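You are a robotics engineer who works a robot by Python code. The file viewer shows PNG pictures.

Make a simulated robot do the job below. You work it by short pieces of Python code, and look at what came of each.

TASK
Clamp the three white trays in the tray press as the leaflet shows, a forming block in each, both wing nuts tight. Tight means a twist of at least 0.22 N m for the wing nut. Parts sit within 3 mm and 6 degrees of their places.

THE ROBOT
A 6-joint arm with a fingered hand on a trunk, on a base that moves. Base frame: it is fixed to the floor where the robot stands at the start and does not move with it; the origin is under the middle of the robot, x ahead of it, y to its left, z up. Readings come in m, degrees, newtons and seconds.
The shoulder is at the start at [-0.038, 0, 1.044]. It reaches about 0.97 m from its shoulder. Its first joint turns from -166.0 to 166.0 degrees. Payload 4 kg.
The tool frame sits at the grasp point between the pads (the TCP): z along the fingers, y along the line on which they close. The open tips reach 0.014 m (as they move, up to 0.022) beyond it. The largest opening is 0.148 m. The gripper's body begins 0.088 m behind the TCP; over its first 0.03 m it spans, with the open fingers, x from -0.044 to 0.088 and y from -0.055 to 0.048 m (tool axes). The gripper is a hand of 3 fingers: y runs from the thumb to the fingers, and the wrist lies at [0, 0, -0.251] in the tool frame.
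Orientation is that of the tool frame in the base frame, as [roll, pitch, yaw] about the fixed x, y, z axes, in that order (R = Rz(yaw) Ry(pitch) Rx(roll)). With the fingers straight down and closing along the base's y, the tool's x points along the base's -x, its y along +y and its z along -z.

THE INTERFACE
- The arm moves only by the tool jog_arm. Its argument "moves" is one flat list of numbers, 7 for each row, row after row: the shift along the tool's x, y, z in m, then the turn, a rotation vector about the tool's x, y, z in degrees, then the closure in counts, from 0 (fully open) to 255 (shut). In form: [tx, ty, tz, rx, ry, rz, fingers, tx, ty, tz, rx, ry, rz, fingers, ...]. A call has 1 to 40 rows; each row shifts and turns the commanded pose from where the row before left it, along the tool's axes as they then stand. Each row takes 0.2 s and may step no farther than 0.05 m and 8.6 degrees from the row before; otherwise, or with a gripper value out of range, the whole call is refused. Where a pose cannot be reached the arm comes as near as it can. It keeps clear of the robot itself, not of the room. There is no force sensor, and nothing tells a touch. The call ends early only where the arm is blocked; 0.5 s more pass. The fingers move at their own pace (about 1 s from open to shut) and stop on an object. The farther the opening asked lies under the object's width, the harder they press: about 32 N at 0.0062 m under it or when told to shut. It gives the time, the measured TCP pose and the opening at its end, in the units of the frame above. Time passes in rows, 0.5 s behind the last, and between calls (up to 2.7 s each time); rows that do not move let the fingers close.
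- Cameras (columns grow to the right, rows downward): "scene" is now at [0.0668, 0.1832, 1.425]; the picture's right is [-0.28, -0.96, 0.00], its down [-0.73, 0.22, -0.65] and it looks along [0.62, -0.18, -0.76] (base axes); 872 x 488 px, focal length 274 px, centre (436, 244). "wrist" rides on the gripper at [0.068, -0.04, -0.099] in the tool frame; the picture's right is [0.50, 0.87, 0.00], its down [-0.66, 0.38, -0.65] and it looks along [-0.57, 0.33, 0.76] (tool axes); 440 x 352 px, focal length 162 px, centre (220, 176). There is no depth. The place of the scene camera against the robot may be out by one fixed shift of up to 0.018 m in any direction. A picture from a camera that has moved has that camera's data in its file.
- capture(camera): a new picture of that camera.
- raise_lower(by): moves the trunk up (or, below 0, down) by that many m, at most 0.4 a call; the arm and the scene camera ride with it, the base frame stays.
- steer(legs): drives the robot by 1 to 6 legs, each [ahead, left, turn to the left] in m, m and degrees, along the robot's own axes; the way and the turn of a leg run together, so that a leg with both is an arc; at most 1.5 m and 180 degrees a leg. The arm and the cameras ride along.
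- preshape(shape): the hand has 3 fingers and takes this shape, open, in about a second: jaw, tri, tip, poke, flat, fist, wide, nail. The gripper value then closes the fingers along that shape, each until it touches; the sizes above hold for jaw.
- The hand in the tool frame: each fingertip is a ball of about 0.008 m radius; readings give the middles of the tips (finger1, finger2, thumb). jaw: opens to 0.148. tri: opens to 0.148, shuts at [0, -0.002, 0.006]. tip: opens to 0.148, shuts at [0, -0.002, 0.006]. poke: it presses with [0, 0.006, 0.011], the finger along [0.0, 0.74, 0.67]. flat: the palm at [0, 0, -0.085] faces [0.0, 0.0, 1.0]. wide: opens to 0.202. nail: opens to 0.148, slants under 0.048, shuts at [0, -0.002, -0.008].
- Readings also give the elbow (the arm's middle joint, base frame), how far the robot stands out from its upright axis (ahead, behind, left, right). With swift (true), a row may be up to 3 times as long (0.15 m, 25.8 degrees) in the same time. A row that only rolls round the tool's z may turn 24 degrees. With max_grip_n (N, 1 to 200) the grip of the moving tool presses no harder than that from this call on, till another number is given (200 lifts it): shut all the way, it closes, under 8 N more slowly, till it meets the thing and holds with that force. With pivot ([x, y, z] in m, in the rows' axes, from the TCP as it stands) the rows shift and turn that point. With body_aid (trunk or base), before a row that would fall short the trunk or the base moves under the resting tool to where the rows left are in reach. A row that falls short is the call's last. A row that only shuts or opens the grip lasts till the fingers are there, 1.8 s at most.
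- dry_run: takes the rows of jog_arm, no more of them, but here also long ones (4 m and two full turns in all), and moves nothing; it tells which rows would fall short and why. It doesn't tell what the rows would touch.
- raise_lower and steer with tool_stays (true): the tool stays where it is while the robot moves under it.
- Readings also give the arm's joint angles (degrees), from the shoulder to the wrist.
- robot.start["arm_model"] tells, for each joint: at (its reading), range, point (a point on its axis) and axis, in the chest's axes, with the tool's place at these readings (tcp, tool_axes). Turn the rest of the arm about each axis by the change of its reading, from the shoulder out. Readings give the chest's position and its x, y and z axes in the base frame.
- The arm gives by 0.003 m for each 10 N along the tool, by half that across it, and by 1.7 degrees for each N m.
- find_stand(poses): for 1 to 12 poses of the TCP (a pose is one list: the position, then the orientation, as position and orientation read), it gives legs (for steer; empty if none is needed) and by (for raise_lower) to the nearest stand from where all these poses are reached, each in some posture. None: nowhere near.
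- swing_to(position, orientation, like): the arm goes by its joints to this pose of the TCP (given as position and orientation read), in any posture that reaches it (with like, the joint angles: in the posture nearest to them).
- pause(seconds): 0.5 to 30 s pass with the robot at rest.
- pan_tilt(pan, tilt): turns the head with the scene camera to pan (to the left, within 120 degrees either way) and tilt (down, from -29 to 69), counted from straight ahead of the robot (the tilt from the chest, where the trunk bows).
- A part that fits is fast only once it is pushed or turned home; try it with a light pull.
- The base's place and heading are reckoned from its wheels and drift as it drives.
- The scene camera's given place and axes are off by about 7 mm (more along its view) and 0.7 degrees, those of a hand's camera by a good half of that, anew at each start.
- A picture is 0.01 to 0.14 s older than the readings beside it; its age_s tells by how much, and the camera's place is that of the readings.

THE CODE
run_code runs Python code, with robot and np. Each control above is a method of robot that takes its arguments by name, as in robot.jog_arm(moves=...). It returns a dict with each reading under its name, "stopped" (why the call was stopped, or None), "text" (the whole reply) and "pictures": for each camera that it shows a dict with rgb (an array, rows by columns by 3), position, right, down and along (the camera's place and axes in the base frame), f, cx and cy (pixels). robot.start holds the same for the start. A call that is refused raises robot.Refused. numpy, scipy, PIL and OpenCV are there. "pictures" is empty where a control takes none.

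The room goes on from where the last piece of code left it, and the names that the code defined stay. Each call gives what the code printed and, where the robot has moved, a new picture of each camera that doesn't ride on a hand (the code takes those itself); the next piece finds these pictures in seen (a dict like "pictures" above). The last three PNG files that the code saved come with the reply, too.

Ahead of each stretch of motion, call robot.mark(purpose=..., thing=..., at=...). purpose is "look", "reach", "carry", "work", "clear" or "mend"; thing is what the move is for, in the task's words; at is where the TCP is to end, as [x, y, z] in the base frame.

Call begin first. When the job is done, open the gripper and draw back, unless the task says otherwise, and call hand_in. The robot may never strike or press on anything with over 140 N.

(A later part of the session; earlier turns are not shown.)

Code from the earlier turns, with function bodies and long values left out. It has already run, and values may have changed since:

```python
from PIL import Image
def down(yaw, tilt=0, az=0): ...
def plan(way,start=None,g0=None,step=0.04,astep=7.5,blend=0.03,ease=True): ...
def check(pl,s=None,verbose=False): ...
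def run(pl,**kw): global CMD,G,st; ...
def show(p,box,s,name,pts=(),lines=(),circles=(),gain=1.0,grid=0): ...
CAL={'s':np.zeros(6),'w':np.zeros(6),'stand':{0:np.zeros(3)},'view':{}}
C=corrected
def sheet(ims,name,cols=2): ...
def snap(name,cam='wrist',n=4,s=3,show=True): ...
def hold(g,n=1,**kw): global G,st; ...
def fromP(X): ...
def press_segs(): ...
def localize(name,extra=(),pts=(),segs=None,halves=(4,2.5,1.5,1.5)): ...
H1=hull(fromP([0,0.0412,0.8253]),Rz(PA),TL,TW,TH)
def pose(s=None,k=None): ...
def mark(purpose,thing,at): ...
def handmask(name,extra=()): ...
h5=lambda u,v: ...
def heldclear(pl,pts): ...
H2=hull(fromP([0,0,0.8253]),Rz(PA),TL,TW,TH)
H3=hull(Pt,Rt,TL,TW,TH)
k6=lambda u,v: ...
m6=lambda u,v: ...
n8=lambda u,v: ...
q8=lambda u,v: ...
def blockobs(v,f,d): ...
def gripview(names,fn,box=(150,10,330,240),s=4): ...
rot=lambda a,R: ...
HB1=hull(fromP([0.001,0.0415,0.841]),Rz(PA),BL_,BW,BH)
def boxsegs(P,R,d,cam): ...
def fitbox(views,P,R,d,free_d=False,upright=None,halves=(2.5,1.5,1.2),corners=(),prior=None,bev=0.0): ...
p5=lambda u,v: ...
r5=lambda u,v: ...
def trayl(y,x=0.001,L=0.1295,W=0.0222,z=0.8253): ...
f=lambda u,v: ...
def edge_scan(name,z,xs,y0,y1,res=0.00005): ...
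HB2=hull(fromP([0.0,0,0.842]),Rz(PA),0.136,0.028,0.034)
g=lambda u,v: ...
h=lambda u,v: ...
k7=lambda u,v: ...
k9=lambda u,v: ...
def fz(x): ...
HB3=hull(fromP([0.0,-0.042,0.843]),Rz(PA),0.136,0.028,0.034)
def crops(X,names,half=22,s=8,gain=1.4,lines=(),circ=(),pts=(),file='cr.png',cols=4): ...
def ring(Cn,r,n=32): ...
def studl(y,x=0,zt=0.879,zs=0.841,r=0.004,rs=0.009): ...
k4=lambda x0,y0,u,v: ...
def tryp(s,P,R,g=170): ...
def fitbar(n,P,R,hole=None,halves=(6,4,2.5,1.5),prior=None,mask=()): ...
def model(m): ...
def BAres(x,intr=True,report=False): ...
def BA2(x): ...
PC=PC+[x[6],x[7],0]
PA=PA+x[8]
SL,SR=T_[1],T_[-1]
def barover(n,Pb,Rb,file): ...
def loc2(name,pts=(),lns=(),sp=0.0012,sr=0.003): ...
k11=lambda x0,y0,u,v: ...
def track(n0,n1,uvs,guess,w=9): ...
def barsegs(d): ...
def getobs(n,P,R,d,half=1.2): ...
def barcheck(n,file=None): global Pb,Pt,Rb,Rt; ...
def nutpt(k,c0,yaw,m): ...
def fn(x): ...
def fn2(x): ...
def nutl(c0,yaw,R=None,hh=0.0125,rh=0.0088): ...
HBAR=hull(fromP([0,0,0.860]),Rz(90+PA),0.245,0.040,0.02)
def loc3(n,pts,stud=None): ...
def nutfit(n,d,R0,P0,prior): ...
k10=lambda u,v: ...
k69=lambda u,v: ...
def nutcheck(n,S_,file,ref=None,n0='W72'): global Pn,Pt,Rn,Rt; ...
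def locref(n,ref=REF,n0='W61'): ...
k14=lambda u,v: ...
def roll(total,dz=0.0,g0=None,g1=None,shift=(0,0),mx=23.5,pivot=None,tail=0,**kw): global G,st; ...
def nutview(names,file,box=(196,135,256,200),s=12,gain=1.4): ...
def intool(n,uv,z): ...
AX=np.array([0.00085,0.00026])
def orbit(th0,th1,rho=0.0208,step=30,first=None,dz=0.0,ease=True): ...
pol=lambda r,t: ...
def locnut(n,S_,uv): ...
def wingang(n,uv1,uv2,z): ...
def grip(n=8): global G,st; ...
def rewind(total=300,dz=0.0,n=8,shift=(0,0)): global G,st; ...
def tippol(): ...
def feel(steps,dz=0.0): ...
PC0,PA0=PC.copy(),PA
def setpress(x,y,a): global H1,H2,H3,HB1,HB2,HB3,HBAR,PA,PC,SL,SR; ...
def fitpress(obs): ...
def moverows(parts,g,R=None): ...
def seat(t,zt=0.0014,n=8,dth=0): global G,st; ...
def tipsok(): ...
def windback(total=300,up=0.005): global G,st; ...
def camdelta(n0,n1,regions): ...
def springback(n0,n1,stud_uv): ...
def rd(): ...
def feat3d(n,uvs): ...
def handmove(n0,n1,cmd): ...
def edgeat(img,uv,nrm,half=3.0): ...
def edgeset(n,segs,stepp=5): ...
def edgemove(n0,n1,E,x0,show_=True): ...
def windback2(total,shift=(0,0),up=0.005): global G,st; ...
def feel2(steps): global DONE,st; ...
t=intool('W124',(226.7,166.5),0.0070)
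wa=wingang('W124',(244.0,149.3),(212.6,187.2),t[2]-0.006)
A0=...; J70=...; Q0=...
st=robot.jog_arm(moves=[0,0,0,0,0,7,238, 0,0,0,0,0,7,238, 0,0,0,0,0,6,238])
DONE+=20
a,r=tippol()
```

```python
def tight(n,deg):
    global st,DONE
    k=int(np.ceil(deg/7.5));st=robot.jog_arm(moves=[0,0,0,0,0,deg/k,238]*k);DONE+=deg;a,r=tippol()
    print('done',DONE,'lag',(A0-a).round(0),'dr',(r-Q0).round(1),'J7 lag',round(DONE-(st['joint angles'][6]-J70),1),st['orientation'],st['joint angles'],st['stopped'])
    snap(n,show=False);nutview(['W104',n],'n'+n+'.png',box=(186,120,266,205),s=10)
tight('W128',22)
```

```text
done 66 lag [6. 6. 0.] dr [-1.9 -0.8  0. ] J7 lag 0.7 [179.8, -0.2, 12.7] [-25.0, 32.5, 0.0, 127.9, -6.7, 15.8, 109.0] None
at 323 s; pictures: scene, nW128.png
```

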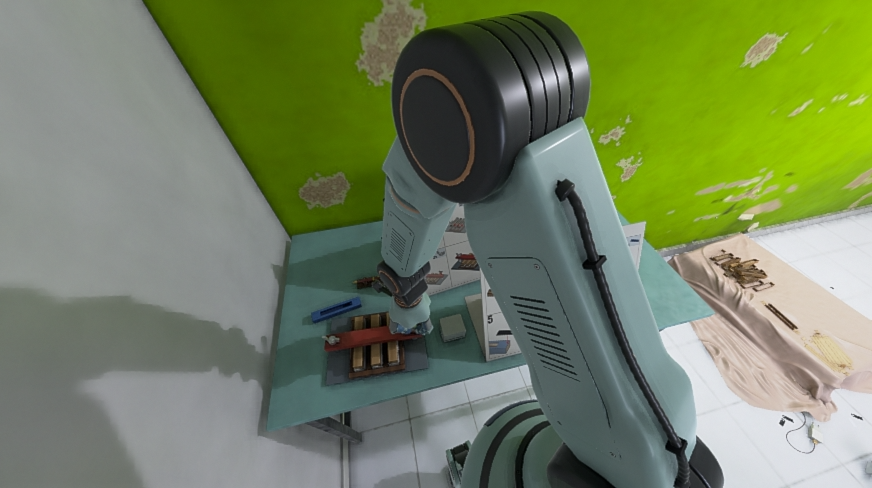

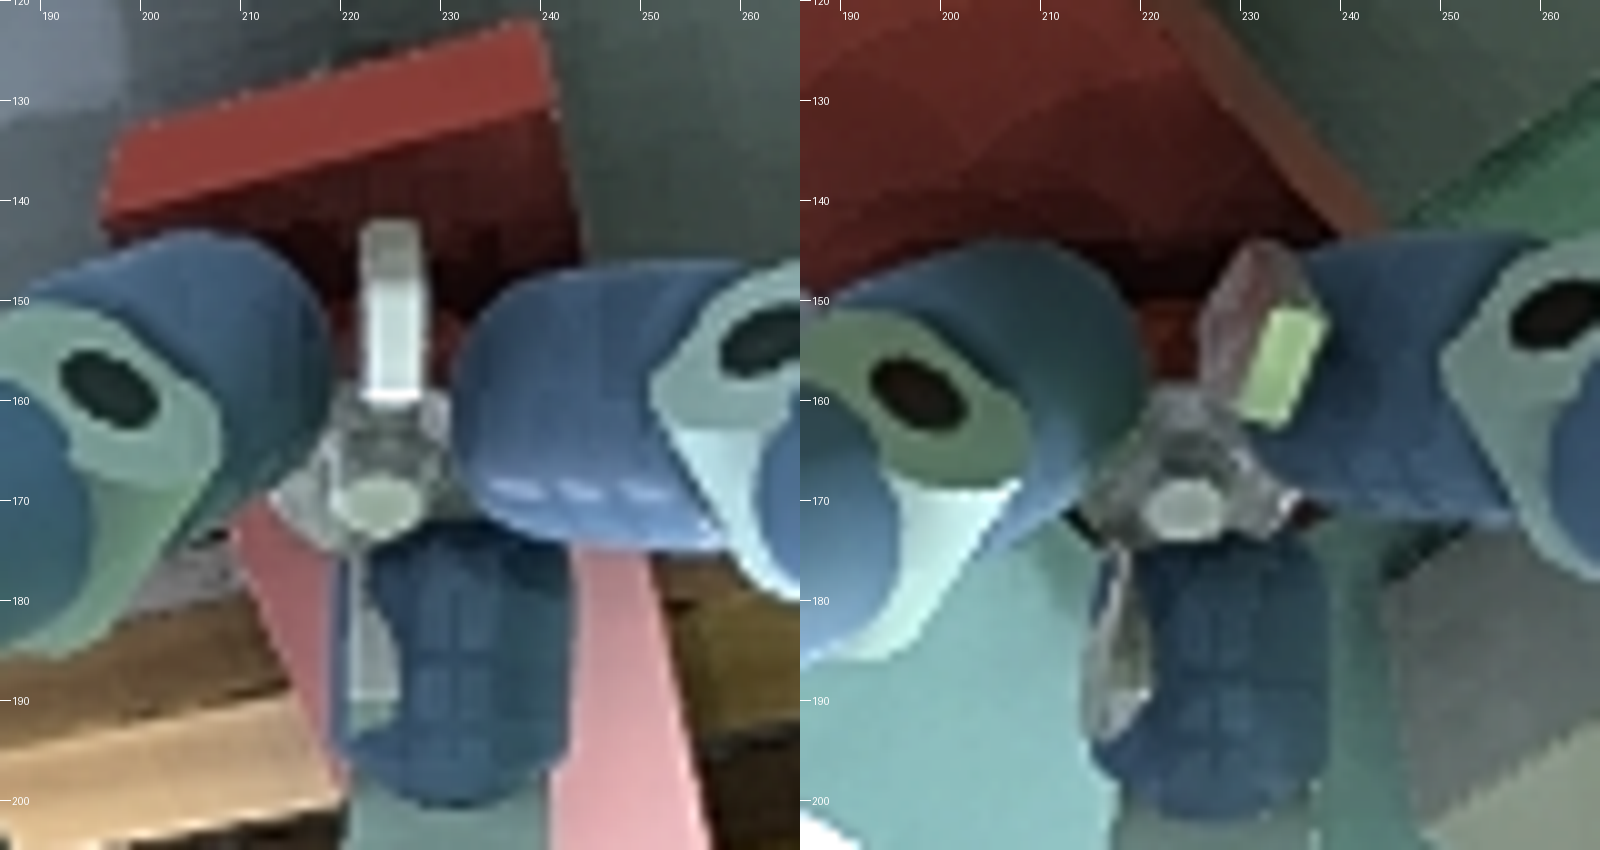

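```python
tight('W129',22)
```

```text
done 88 lag [6. 6. 0.] dr [-1.9 -0.8  0. ] J7 lag 0.0 [179.9, -0.4, -9.5] [-25.0, 32.5, 0.0, 127.9, -7.3, 15.8, 131.7] None
at 324 s; pictures: scene, nW129.png
```

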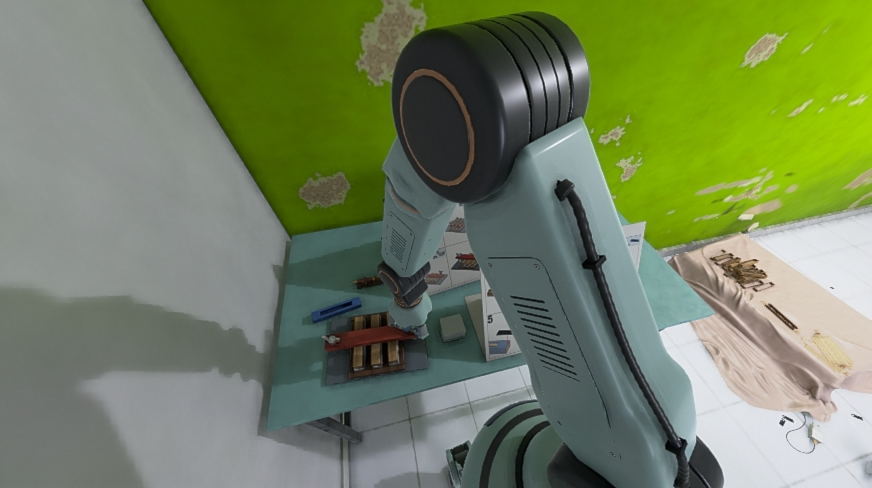

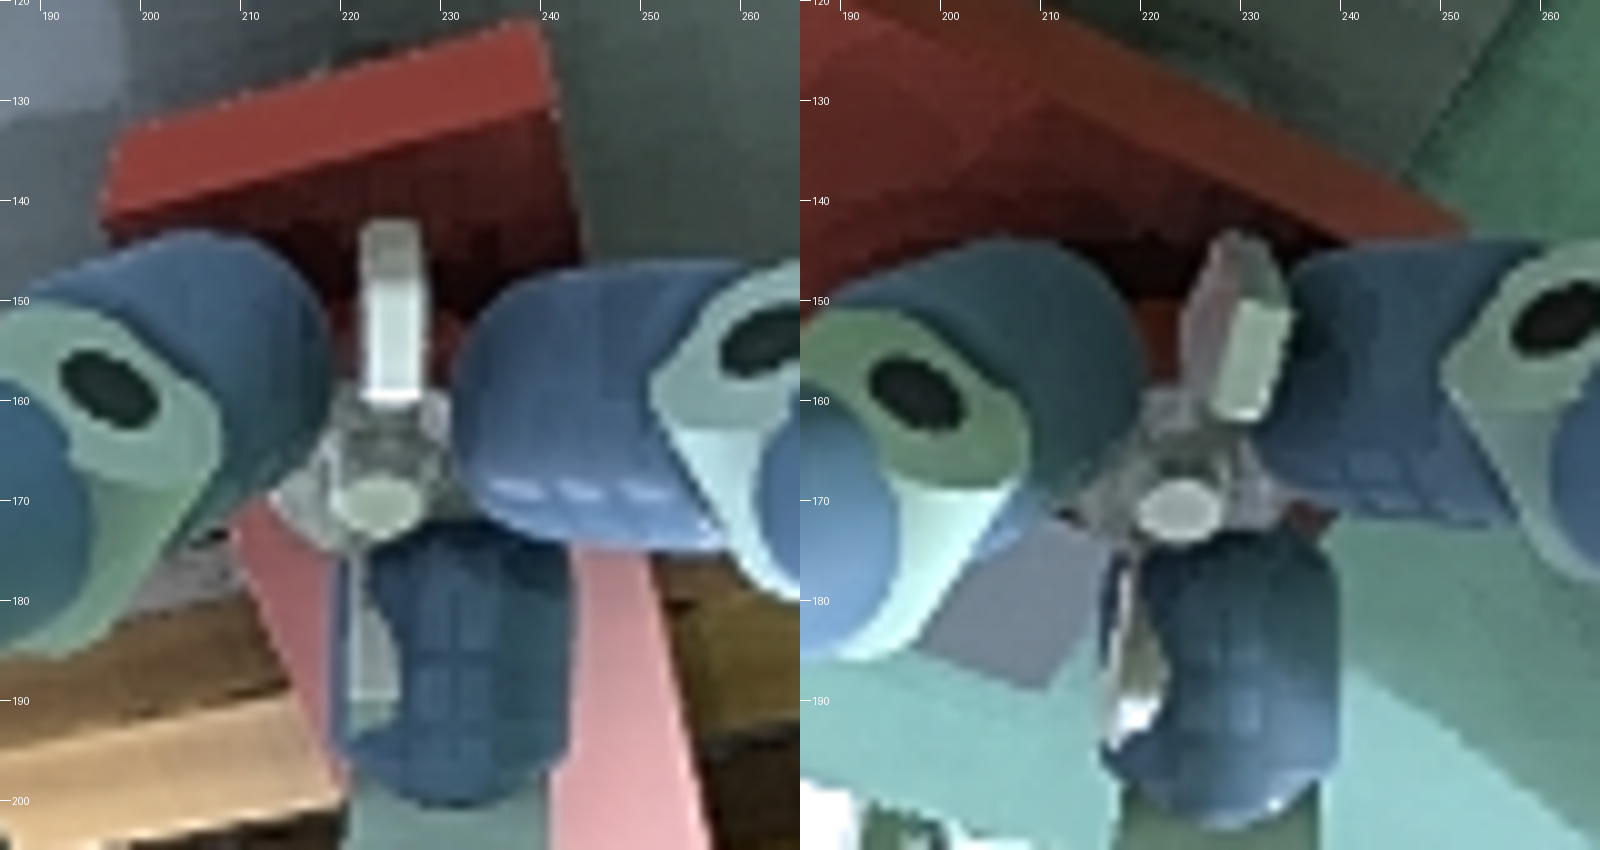

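```python
tight('W130',17)
```

```text
done 105 lag [-12.  11.  -4.] dr [-1.6 -1.7  1.3] J7 lag 0.8 [179.5, 0.0, -26.4] [-24.9, 32.6, 0.0, 127.7, -6.5, 16.5, 147.9] None
at 325 s; pictures: scene, nW130.png
```

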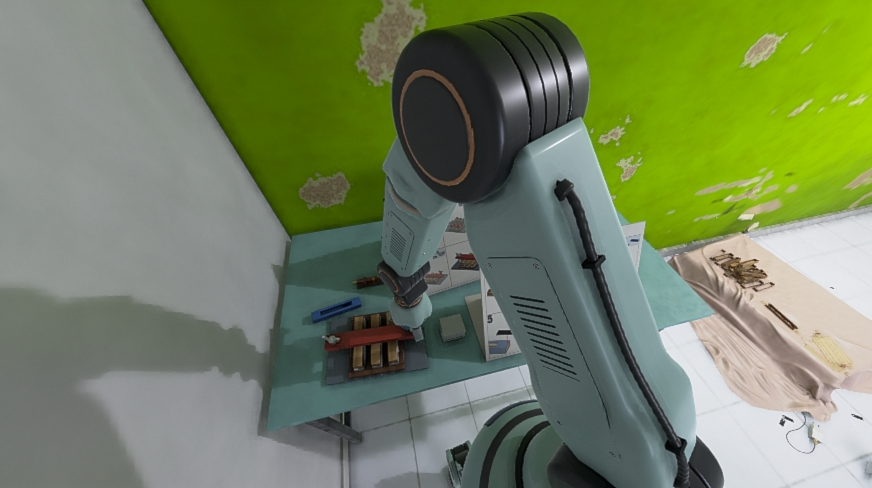

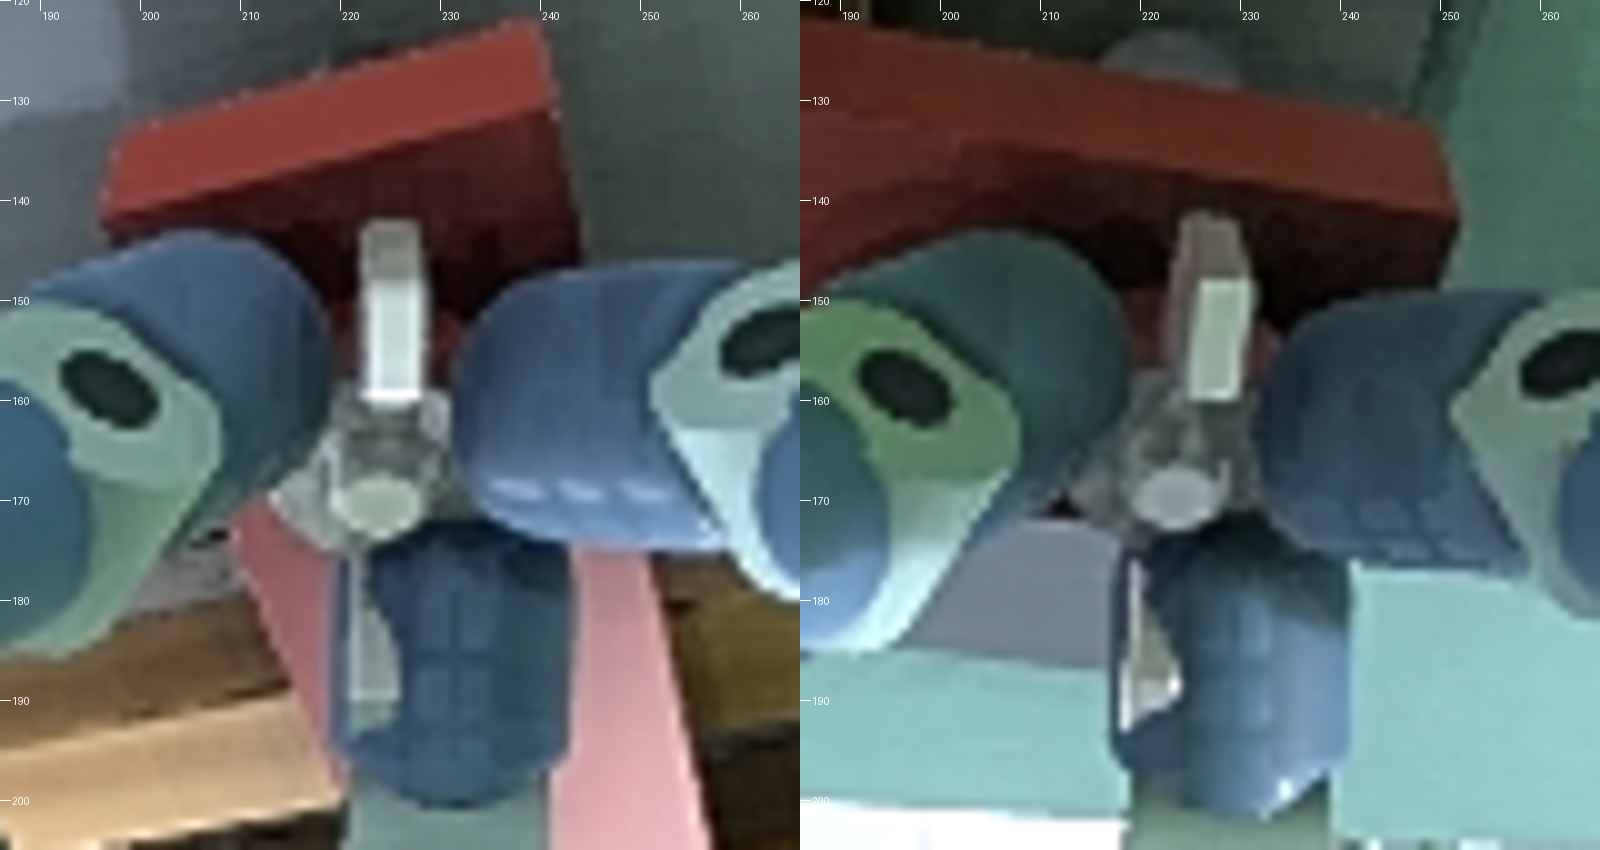

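```python
tight('W131',13)
```

```text
done 118 lag [-6. 16. -4.] dr [-2.8 -4.1  1.8] J7 lag 0.5 [180.0, -0.2, -39.2] [-25.0, 32.4, 0.0, 128.3, -7.0, 15.8, 161.2] None
at 325 s; pictures: scene, nW131.png
```

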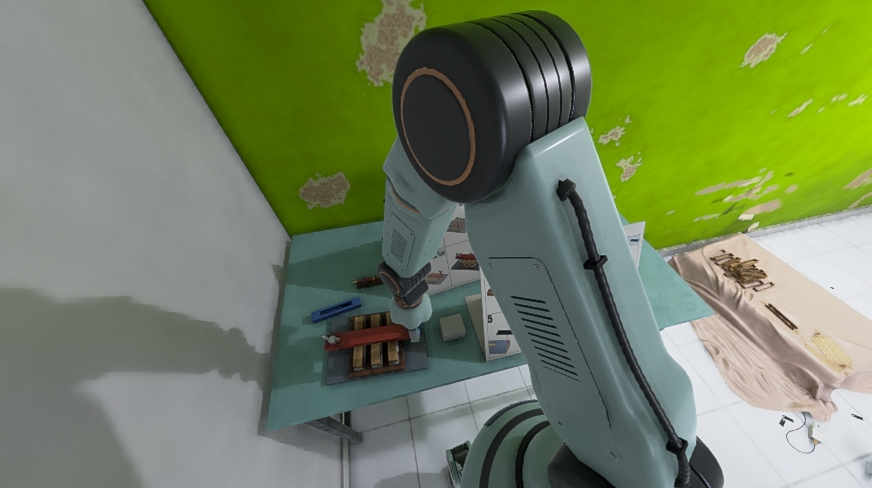

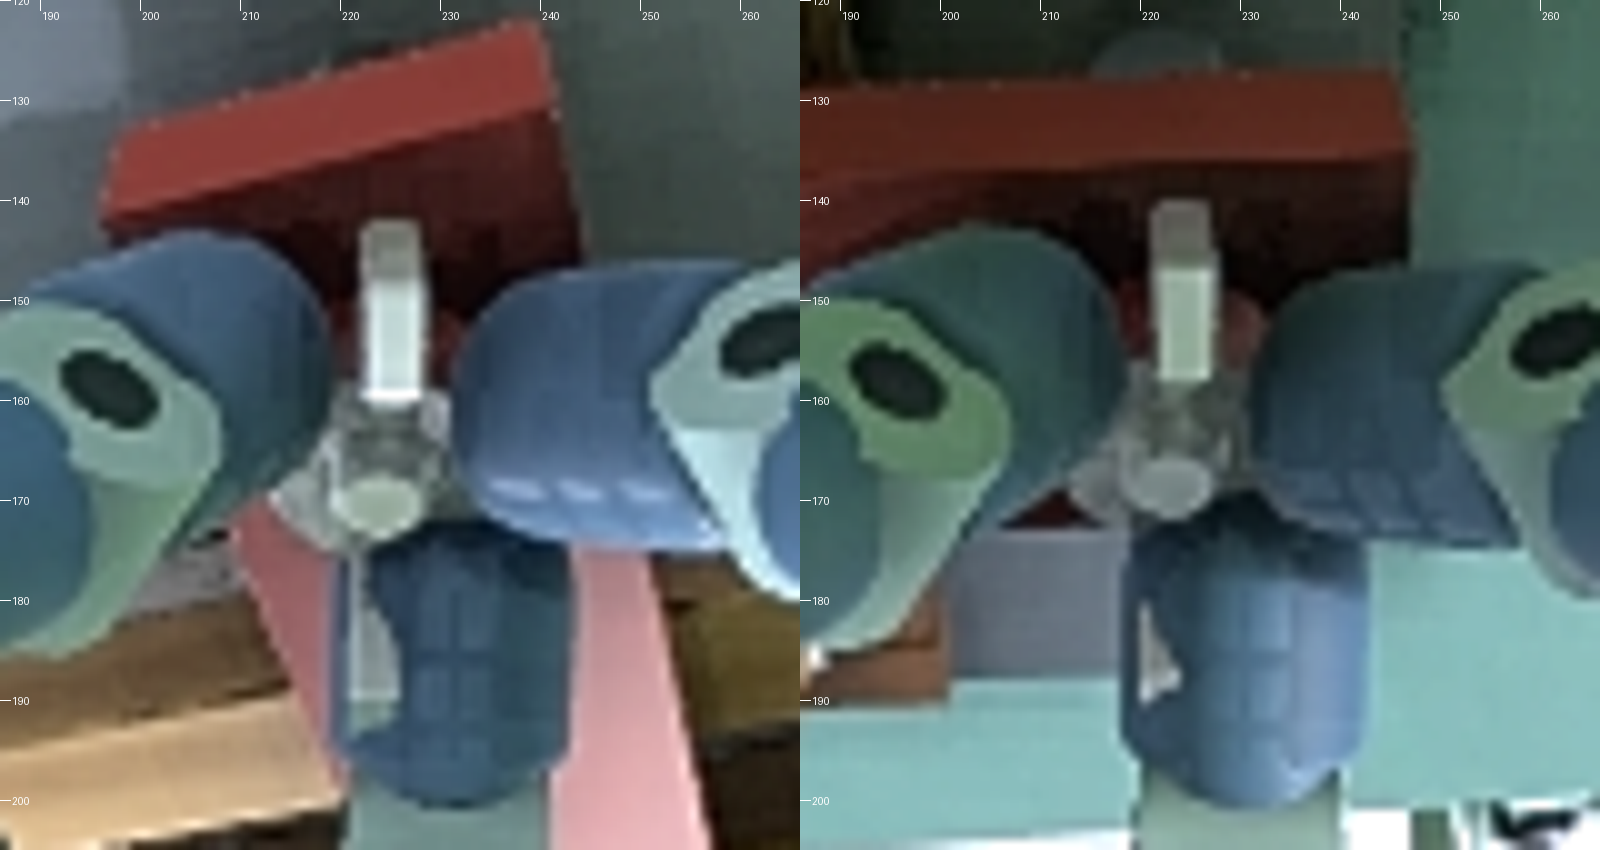

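```python
tight('W132',6)
mark('clear','second wing nut',SR+[0,0,0.0018])
rl=rd();hold(160,2)
r2=rd();print('release dpos',((r2[0]-rl[0])*1000).round(1),'dori',(r2[1]-rl[1]).round(1),'dq',(r2[2]-rl[2]).round(1))
p=snap('W133',show=False);nutview(['W132','W133'],'n133.png',box=(186,120,266,205),s=10)
sheet([Image.fromarray(C(n)['rgb']).resize((880,704),Image.LANCZOS) for n in('W132','W133')],'dbg132.png')
```

```text
done 124 lag [-0. 31. -4.] dr [-2.  -4.2  1.8] J7 lag 0.1 [179.6, -0.2, -45.3] [-25.2, 32.3, 0.0, 128.1, -7.2, 16.4, 167.6] None
t 328.2 stopped None pos [0.516, 0.1971, 0.8763] [179.9, -0.2, -45.7] open 0.056 tips [[0.0311, 0.0184, 0.0061], [-0.0311, 0.018, 0.0057], [-0.0006, -0.0356, 0.0064]]
release dpos [ 3.1  1.7 -0.1] dori [ 0.3  0.  -0.4] dq [ 0.1  0.3  0.  -0.4  0.1 -0.1  0.4]
at 328 s; pictures: scene, nW132.png, n133.png, dbg132.png
```

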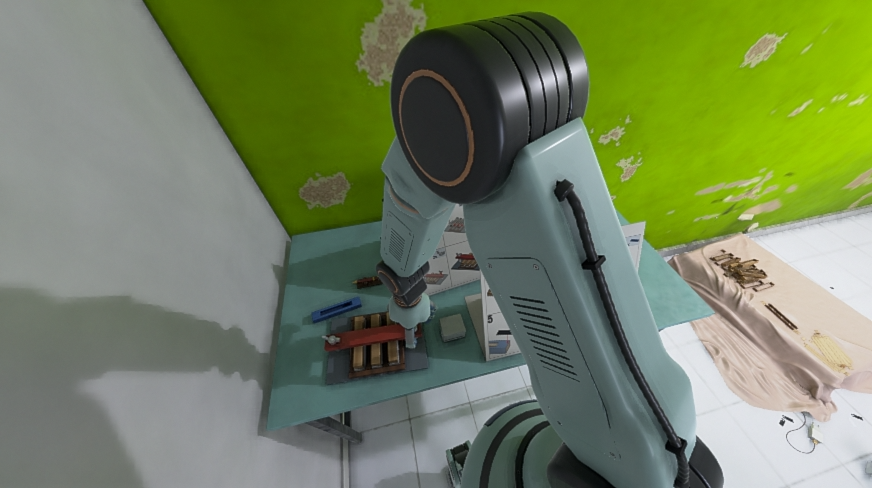

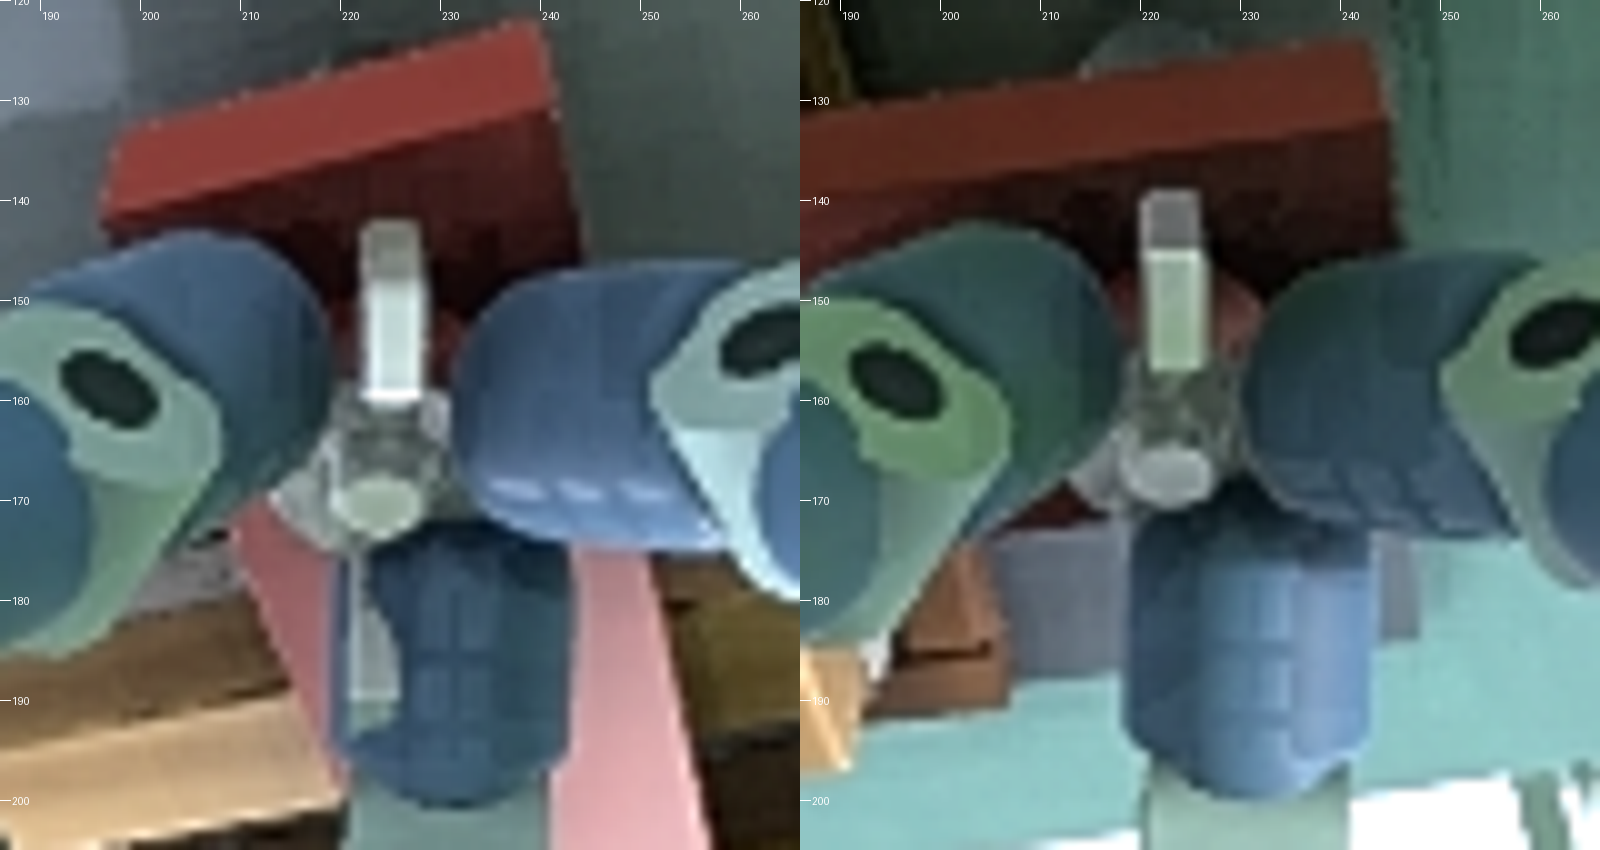

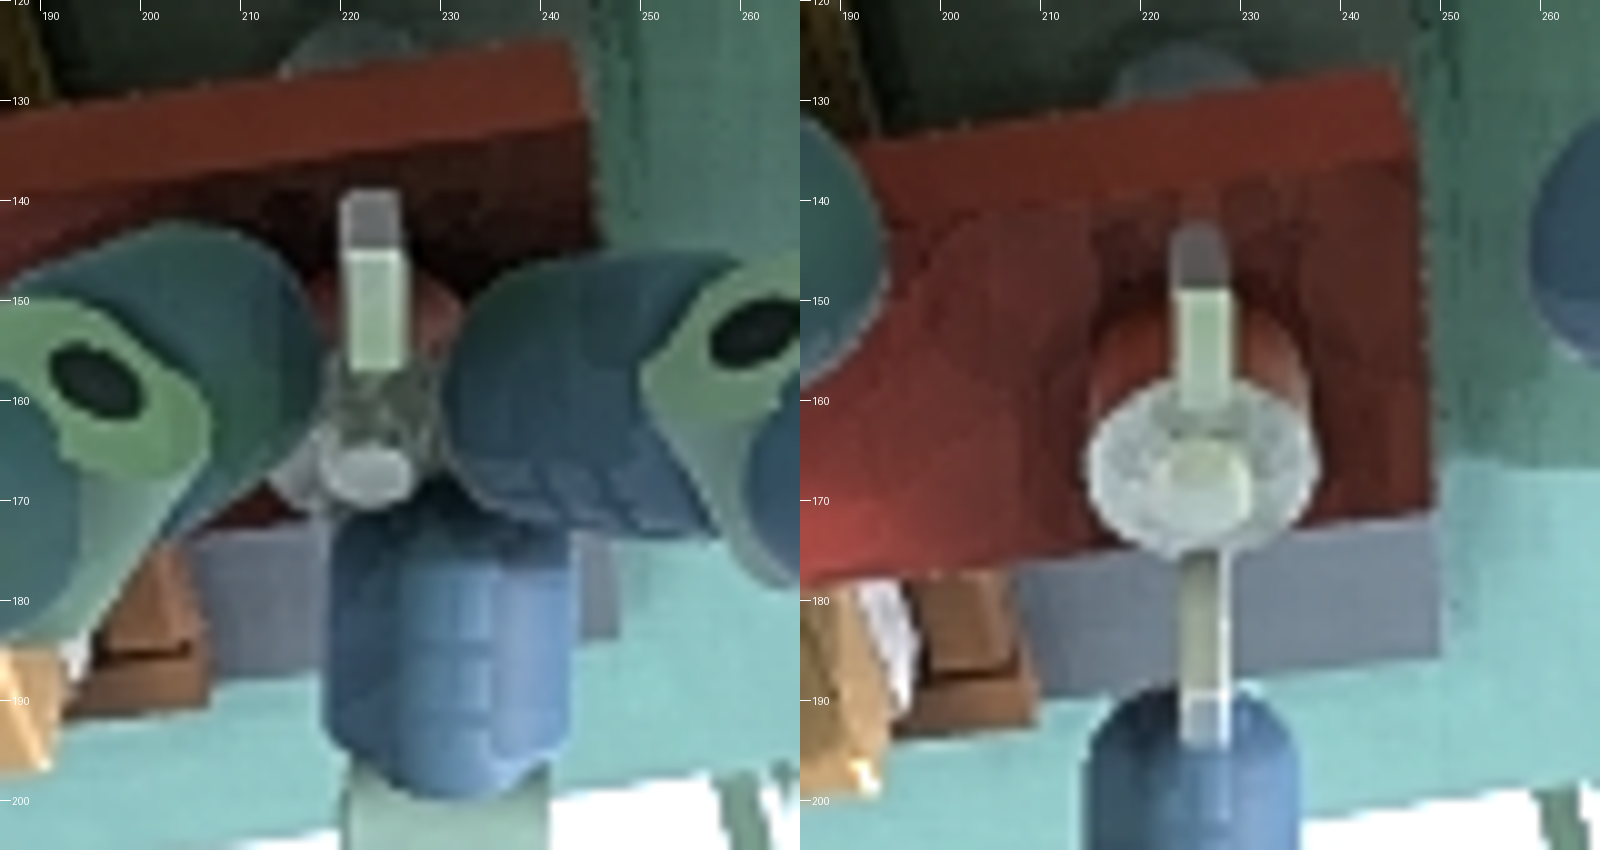

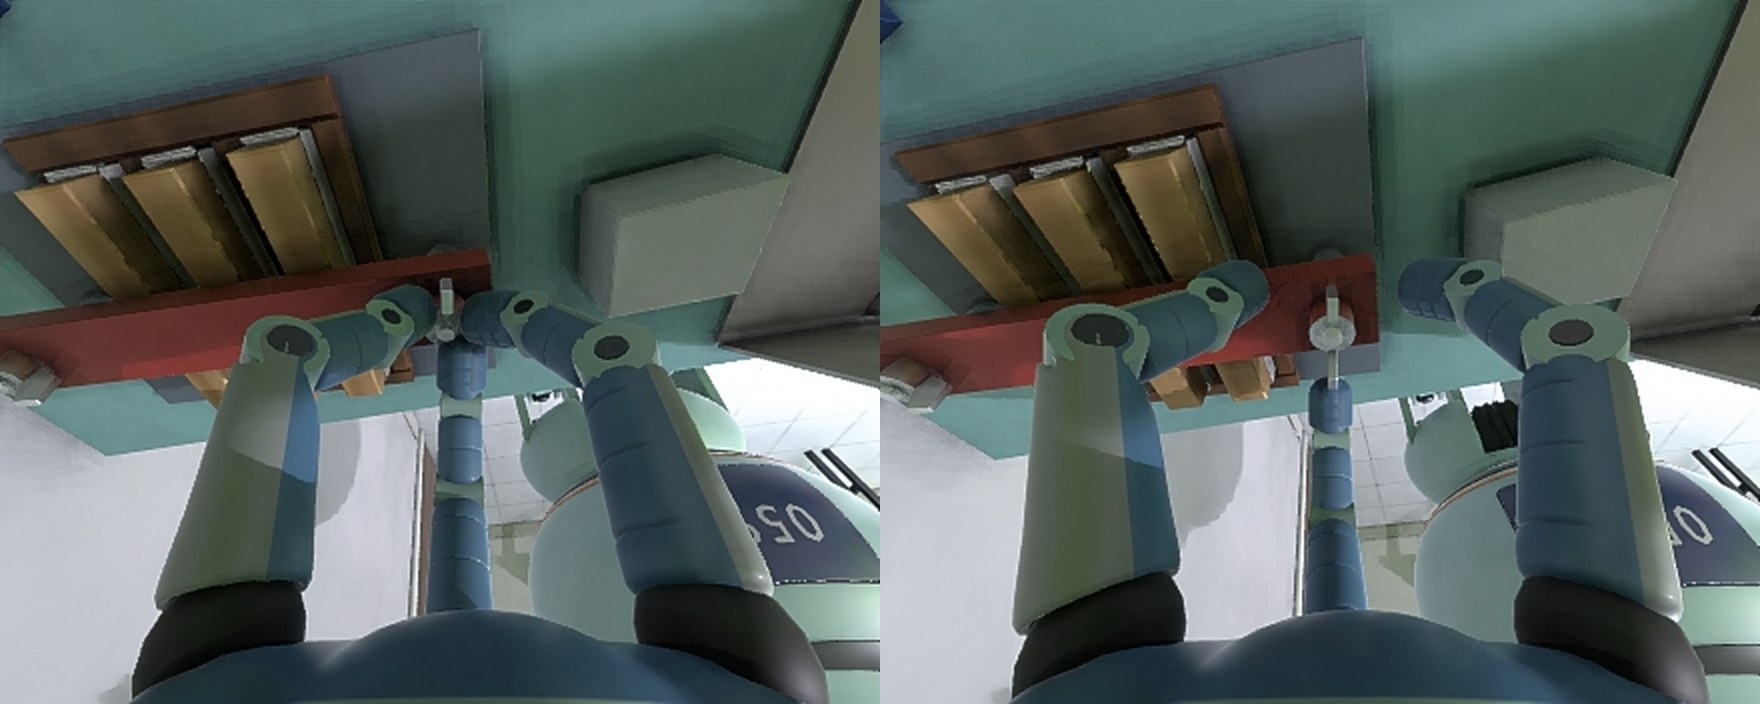

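```python
springback('W132','W133',('R',(226.3,170.4)))
CAL['view']['W132']=np.zeros(6)
tq=locnut('W132',SR,(222.5,167.5))
SEG2=[(12,138,325,76,0.8174,'frame'),(340,58,470,31,0.8088,'plate'),(479,40,488,240,0.8088,'plateR'),(20,193,108,292,0.842,'blk'),(130,180,190,272,0.842,'blk'),(232,160,282,268,0.842,'blk'),(110,302,480,250,0.846,'bar'),
      (8,400,100,452,0.7986,'table'),(115,455,205,441,0.7986,'table'),(328,423,430,406,0.7986,'table'),(492,396,570,382,0.7986,'table'),(860,8,792,165,0.7986,'leaf'),(585,185,710,154,0.7986,'box'),(612,314,735,294,0.83,'box'),(750,582,876,582,0.9,'robot')]
E132=edgeset('W132',SEG2[:-1]);x=edgemove('W132','W133',E132,[-0.003,-0.001,0,0,0,0.007])
zw=0.0012+0.0055-0.011
for n,u1,u2 in[('W132',(223.1,145.2),None),('W133',(226.1,149.0),(226.3,194.2))]:
    if u2:print(n,wingang(n,u1,u2,zw))
for n in('W104','W105'):print(n,(intool(n,{'W104':(223.8,170.6),'W105':(225.6,170.2)}[n],0.001)*1000).round(1))
```

```text
W133 corr mm [-0.2  1.1 -0.9] deg [-0.03 -0.01 -0.14] n [ 0 29 71 13  0 14 48  1] med 0.19 sd [0.43 0.32 0.38]
stud in tool [0.8786 0.4089 1.5205] off axis [0.0286 0.1489]
points [25 17] med 0.16 loaded minus free: tool mm [-0.61  2.94 -0.6 ] deg [-0.17 -0.18 -0.64] sd [0.09 0.15 0.17] [0.07 0.05 0.03]
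force on hand N [-4.  19.6] twist about wrist axis N m 0.38 stud from loaded axis mm [ 0.6 -2.8] twist about the stud 0.38
W132 corr mm [0.2 0.7 1.2] deg [ 0.12 -0.06 -0.21] n [ 3 30 72 14  0 15 49  4] med 0.22 sd [0.41 0.32 0.38]
stud in tool [ 1.5408 -3.3324  1.9952] off axis [ 0.6908 -3.5924]
W132 W133 {np.str_('bar'): (15, 0.07, 0.16), np.str_('blk'): (35, -0.01, 0.14), np.str_('box'): (16, -0.01, 0.07), np.str_('frame'): (32, -0.02, 0.14), np.str_('leaf'): (17, 0.02, 0.05), np.str_('plate'): (12, -0.01, 0.2), np.str_('plateR'): (19, -0.05, 0.19), np.str_('table'): (23, 0.0, 0.24)} 
   shift mm [ 0.79 -3.02  0.99] rot [0.19 0.   0.6 ] sd 0.011
W133 (np.float64(148.74609168693348), np.float64(0.04277608571129897))
W104 [ 0.1 -1.4  1. ]
W105 [ 1.1 -0.4  1. ]
at 328 s; pictures: none, as the robot has not moved
```

```python
P0,R0=pose()
Pe=np.array([0.50,0.29,1.05])
way=[(P0+[0,0,0.045],R0,150),([0.51,0.235,0.985],down(-30),60),(Pe,down(-15),0)]
pl=plan(way,step=0.04,astep=7.5,blend=0.02);qs=check(pl,verbose=True)
mark('clear','tray press',Pe)
run(pl,max_grip_n=200)
snap('W134');snap('S134','scene',n=8,show=False)
sheet([show(C(n),(300,270,470,395),5,None,gain=1.5) for n in('S106','S134')],'final134.png')
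```

```text
[0.517 0.201 0.897] [-25.  29.   0. 128.  -6.  19. 167.] 0.0 ('cam', 0.096)
[0.516 0.207 0.932] [-26.  24.   0. 128.  -5.  25. 164.] 0.0 ('f1', 0.107)
[0.513 0.222 0.961] [-29.  21.   0. 127.  -4.  29. 158.] 0.0 ('f1', 0.119)
[0.509 0.24  0.99 ] [-31.  17.   0. 125.  -4.  35. 153.] 0.0 ('f1', 0.137)
[0.505 0.264 1.019] [-35.  15.   0. 122.  -4.  40. 150.] 0.0 ('f1t', 0.158)
[0.501 0.283 1.041] [-37.  14.   0. 119.  -3.  44. 147.] 0.0 ('f1t', 0.168)
[0.5  0.29 1.05] [-38.  13.   0. 118.  -3.  46. 146.] 0.0 ('f1t', 0.172)
rows 7 ik err 0.0 leaflet clearance ('cam', 0.096, array([0.517, 0.201, 0.897])) q end [-38.  13.   0. 118.  -3.  46. 146.]
t 330.1 pos [0.4983 0.2917 1.0492] ori [179.8, 0.2, -15.2] err mm [-1.7  1.7 -0.8] deg [-0.14  0.25 -0.22] open 0.144 tips [[0.0705, 0.0407, 0.0057], [-0.0711, 0.0411, 0.0058], [-0.0002, -0.0808, 0.0057]] q [-38.1, 13.7, 0.0, 117.9, -3.3, 45.6, 145.9]
at 330 s; pictures: scene, W134.png, final134.png
```

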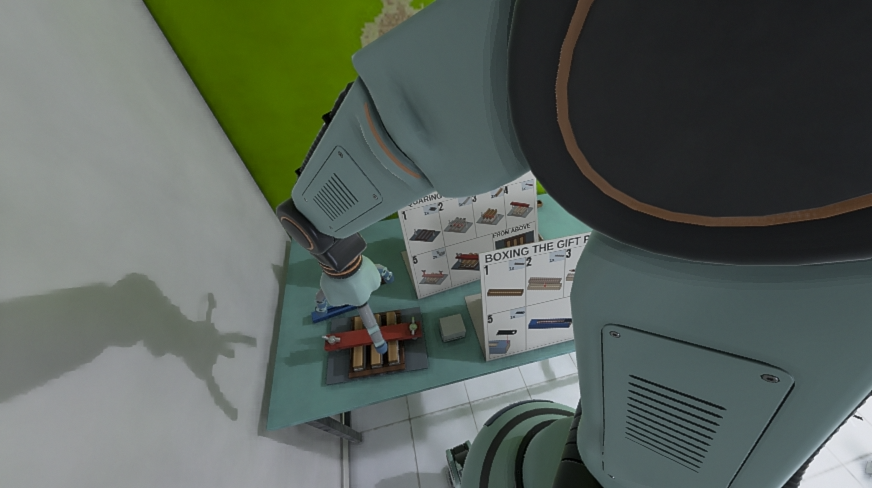

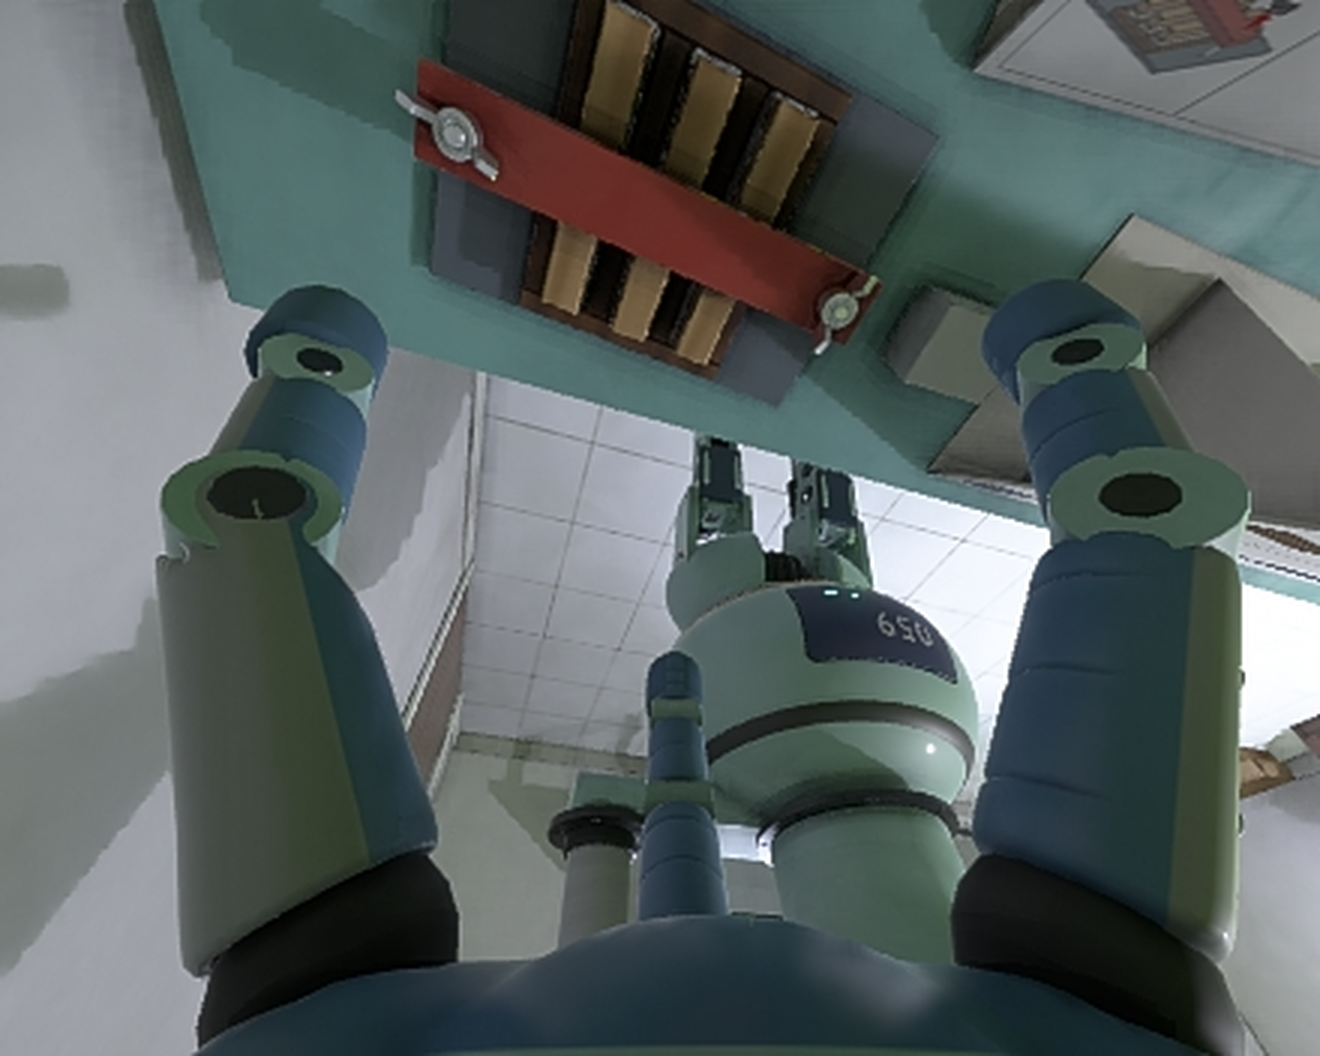

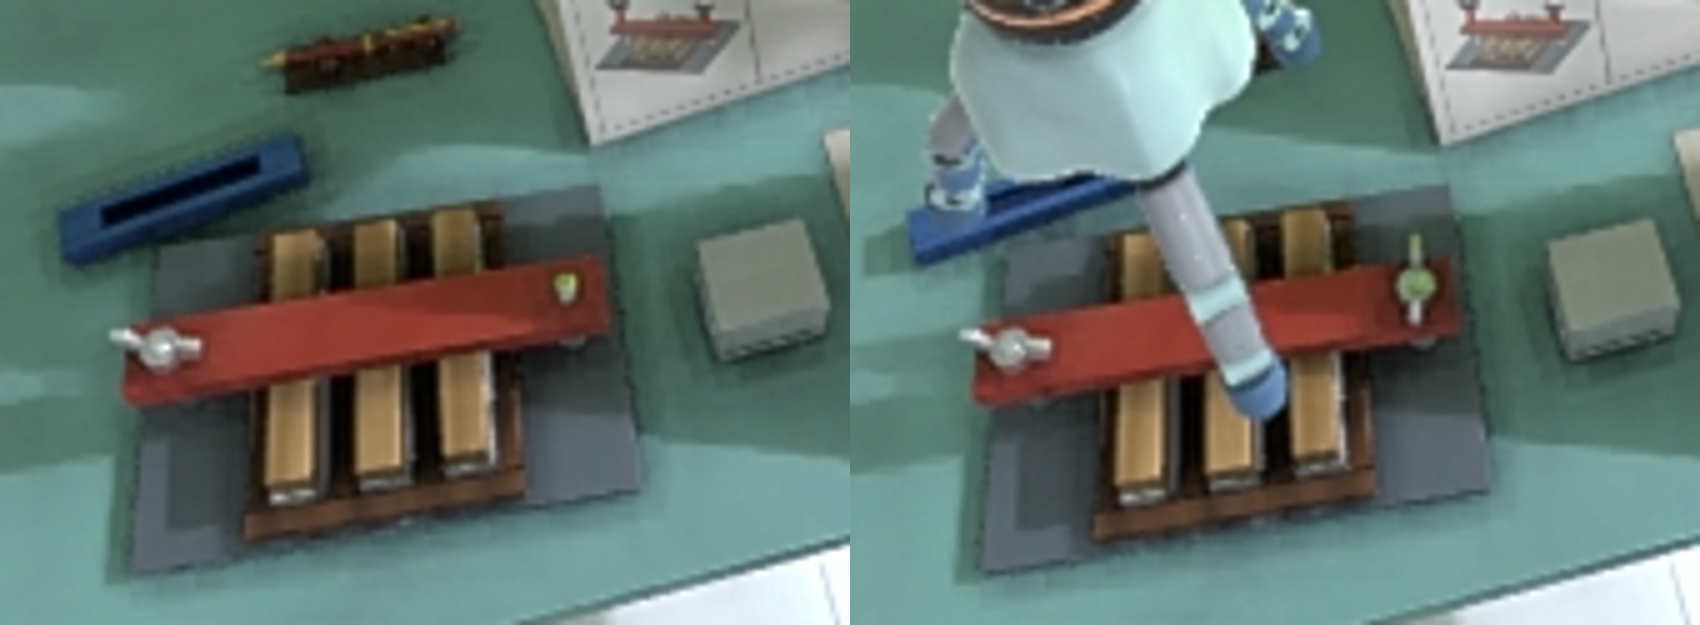

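```python
CAL['view']['W134']=np.zeros(6)
localize('W134',[H1,H2,H3,HB1,HB2,HB3,HBAR],pts=[(SL,(151.7,44.3)),(SR,(280.0,103.5))],halves=(3,2,1.5,1.2))
sheet([show(C('W134'),(125,0,320,140),9,None,gain=1.6)],'z134.png')
def blk(y_,hl=0.063,hw=0.0105):return [fromP([a*hl,y_+b*hw,0.842]) for a,b in[(1,1),(1,-1),(-1,-1),(-1,1),(1,1)]]
L=[blk(y_) for y_ in(0.042,0,-0.042)]+[list(s_) for s_ in press_segs()]
show(C('W134'),(125,0,320,140),9,'o134.png',lines=L,gain=1.6);show(C('W133'),(0,10,260,215),7,'o133.png',lines=L,gain=1.6)
print('press moved',(PC-PC0[:len(PC)])*1000 if len(PC0)>=len(PC) else (PC[:2]-PC0)*1000,PA-PA0)
```

```text
W134 corr mm [-0.1  0.3  1.4] deg [ 0.03 -0.08 -0.07] n [23 21 26 13  5 13 17 19] med 0.21 sd [0.66 0.7  0.51]
press moved [14.4855  1.8373  0.    ] -4.493695876633073
at 330 s; pictures: z134.png, o134.png, o133.png
```

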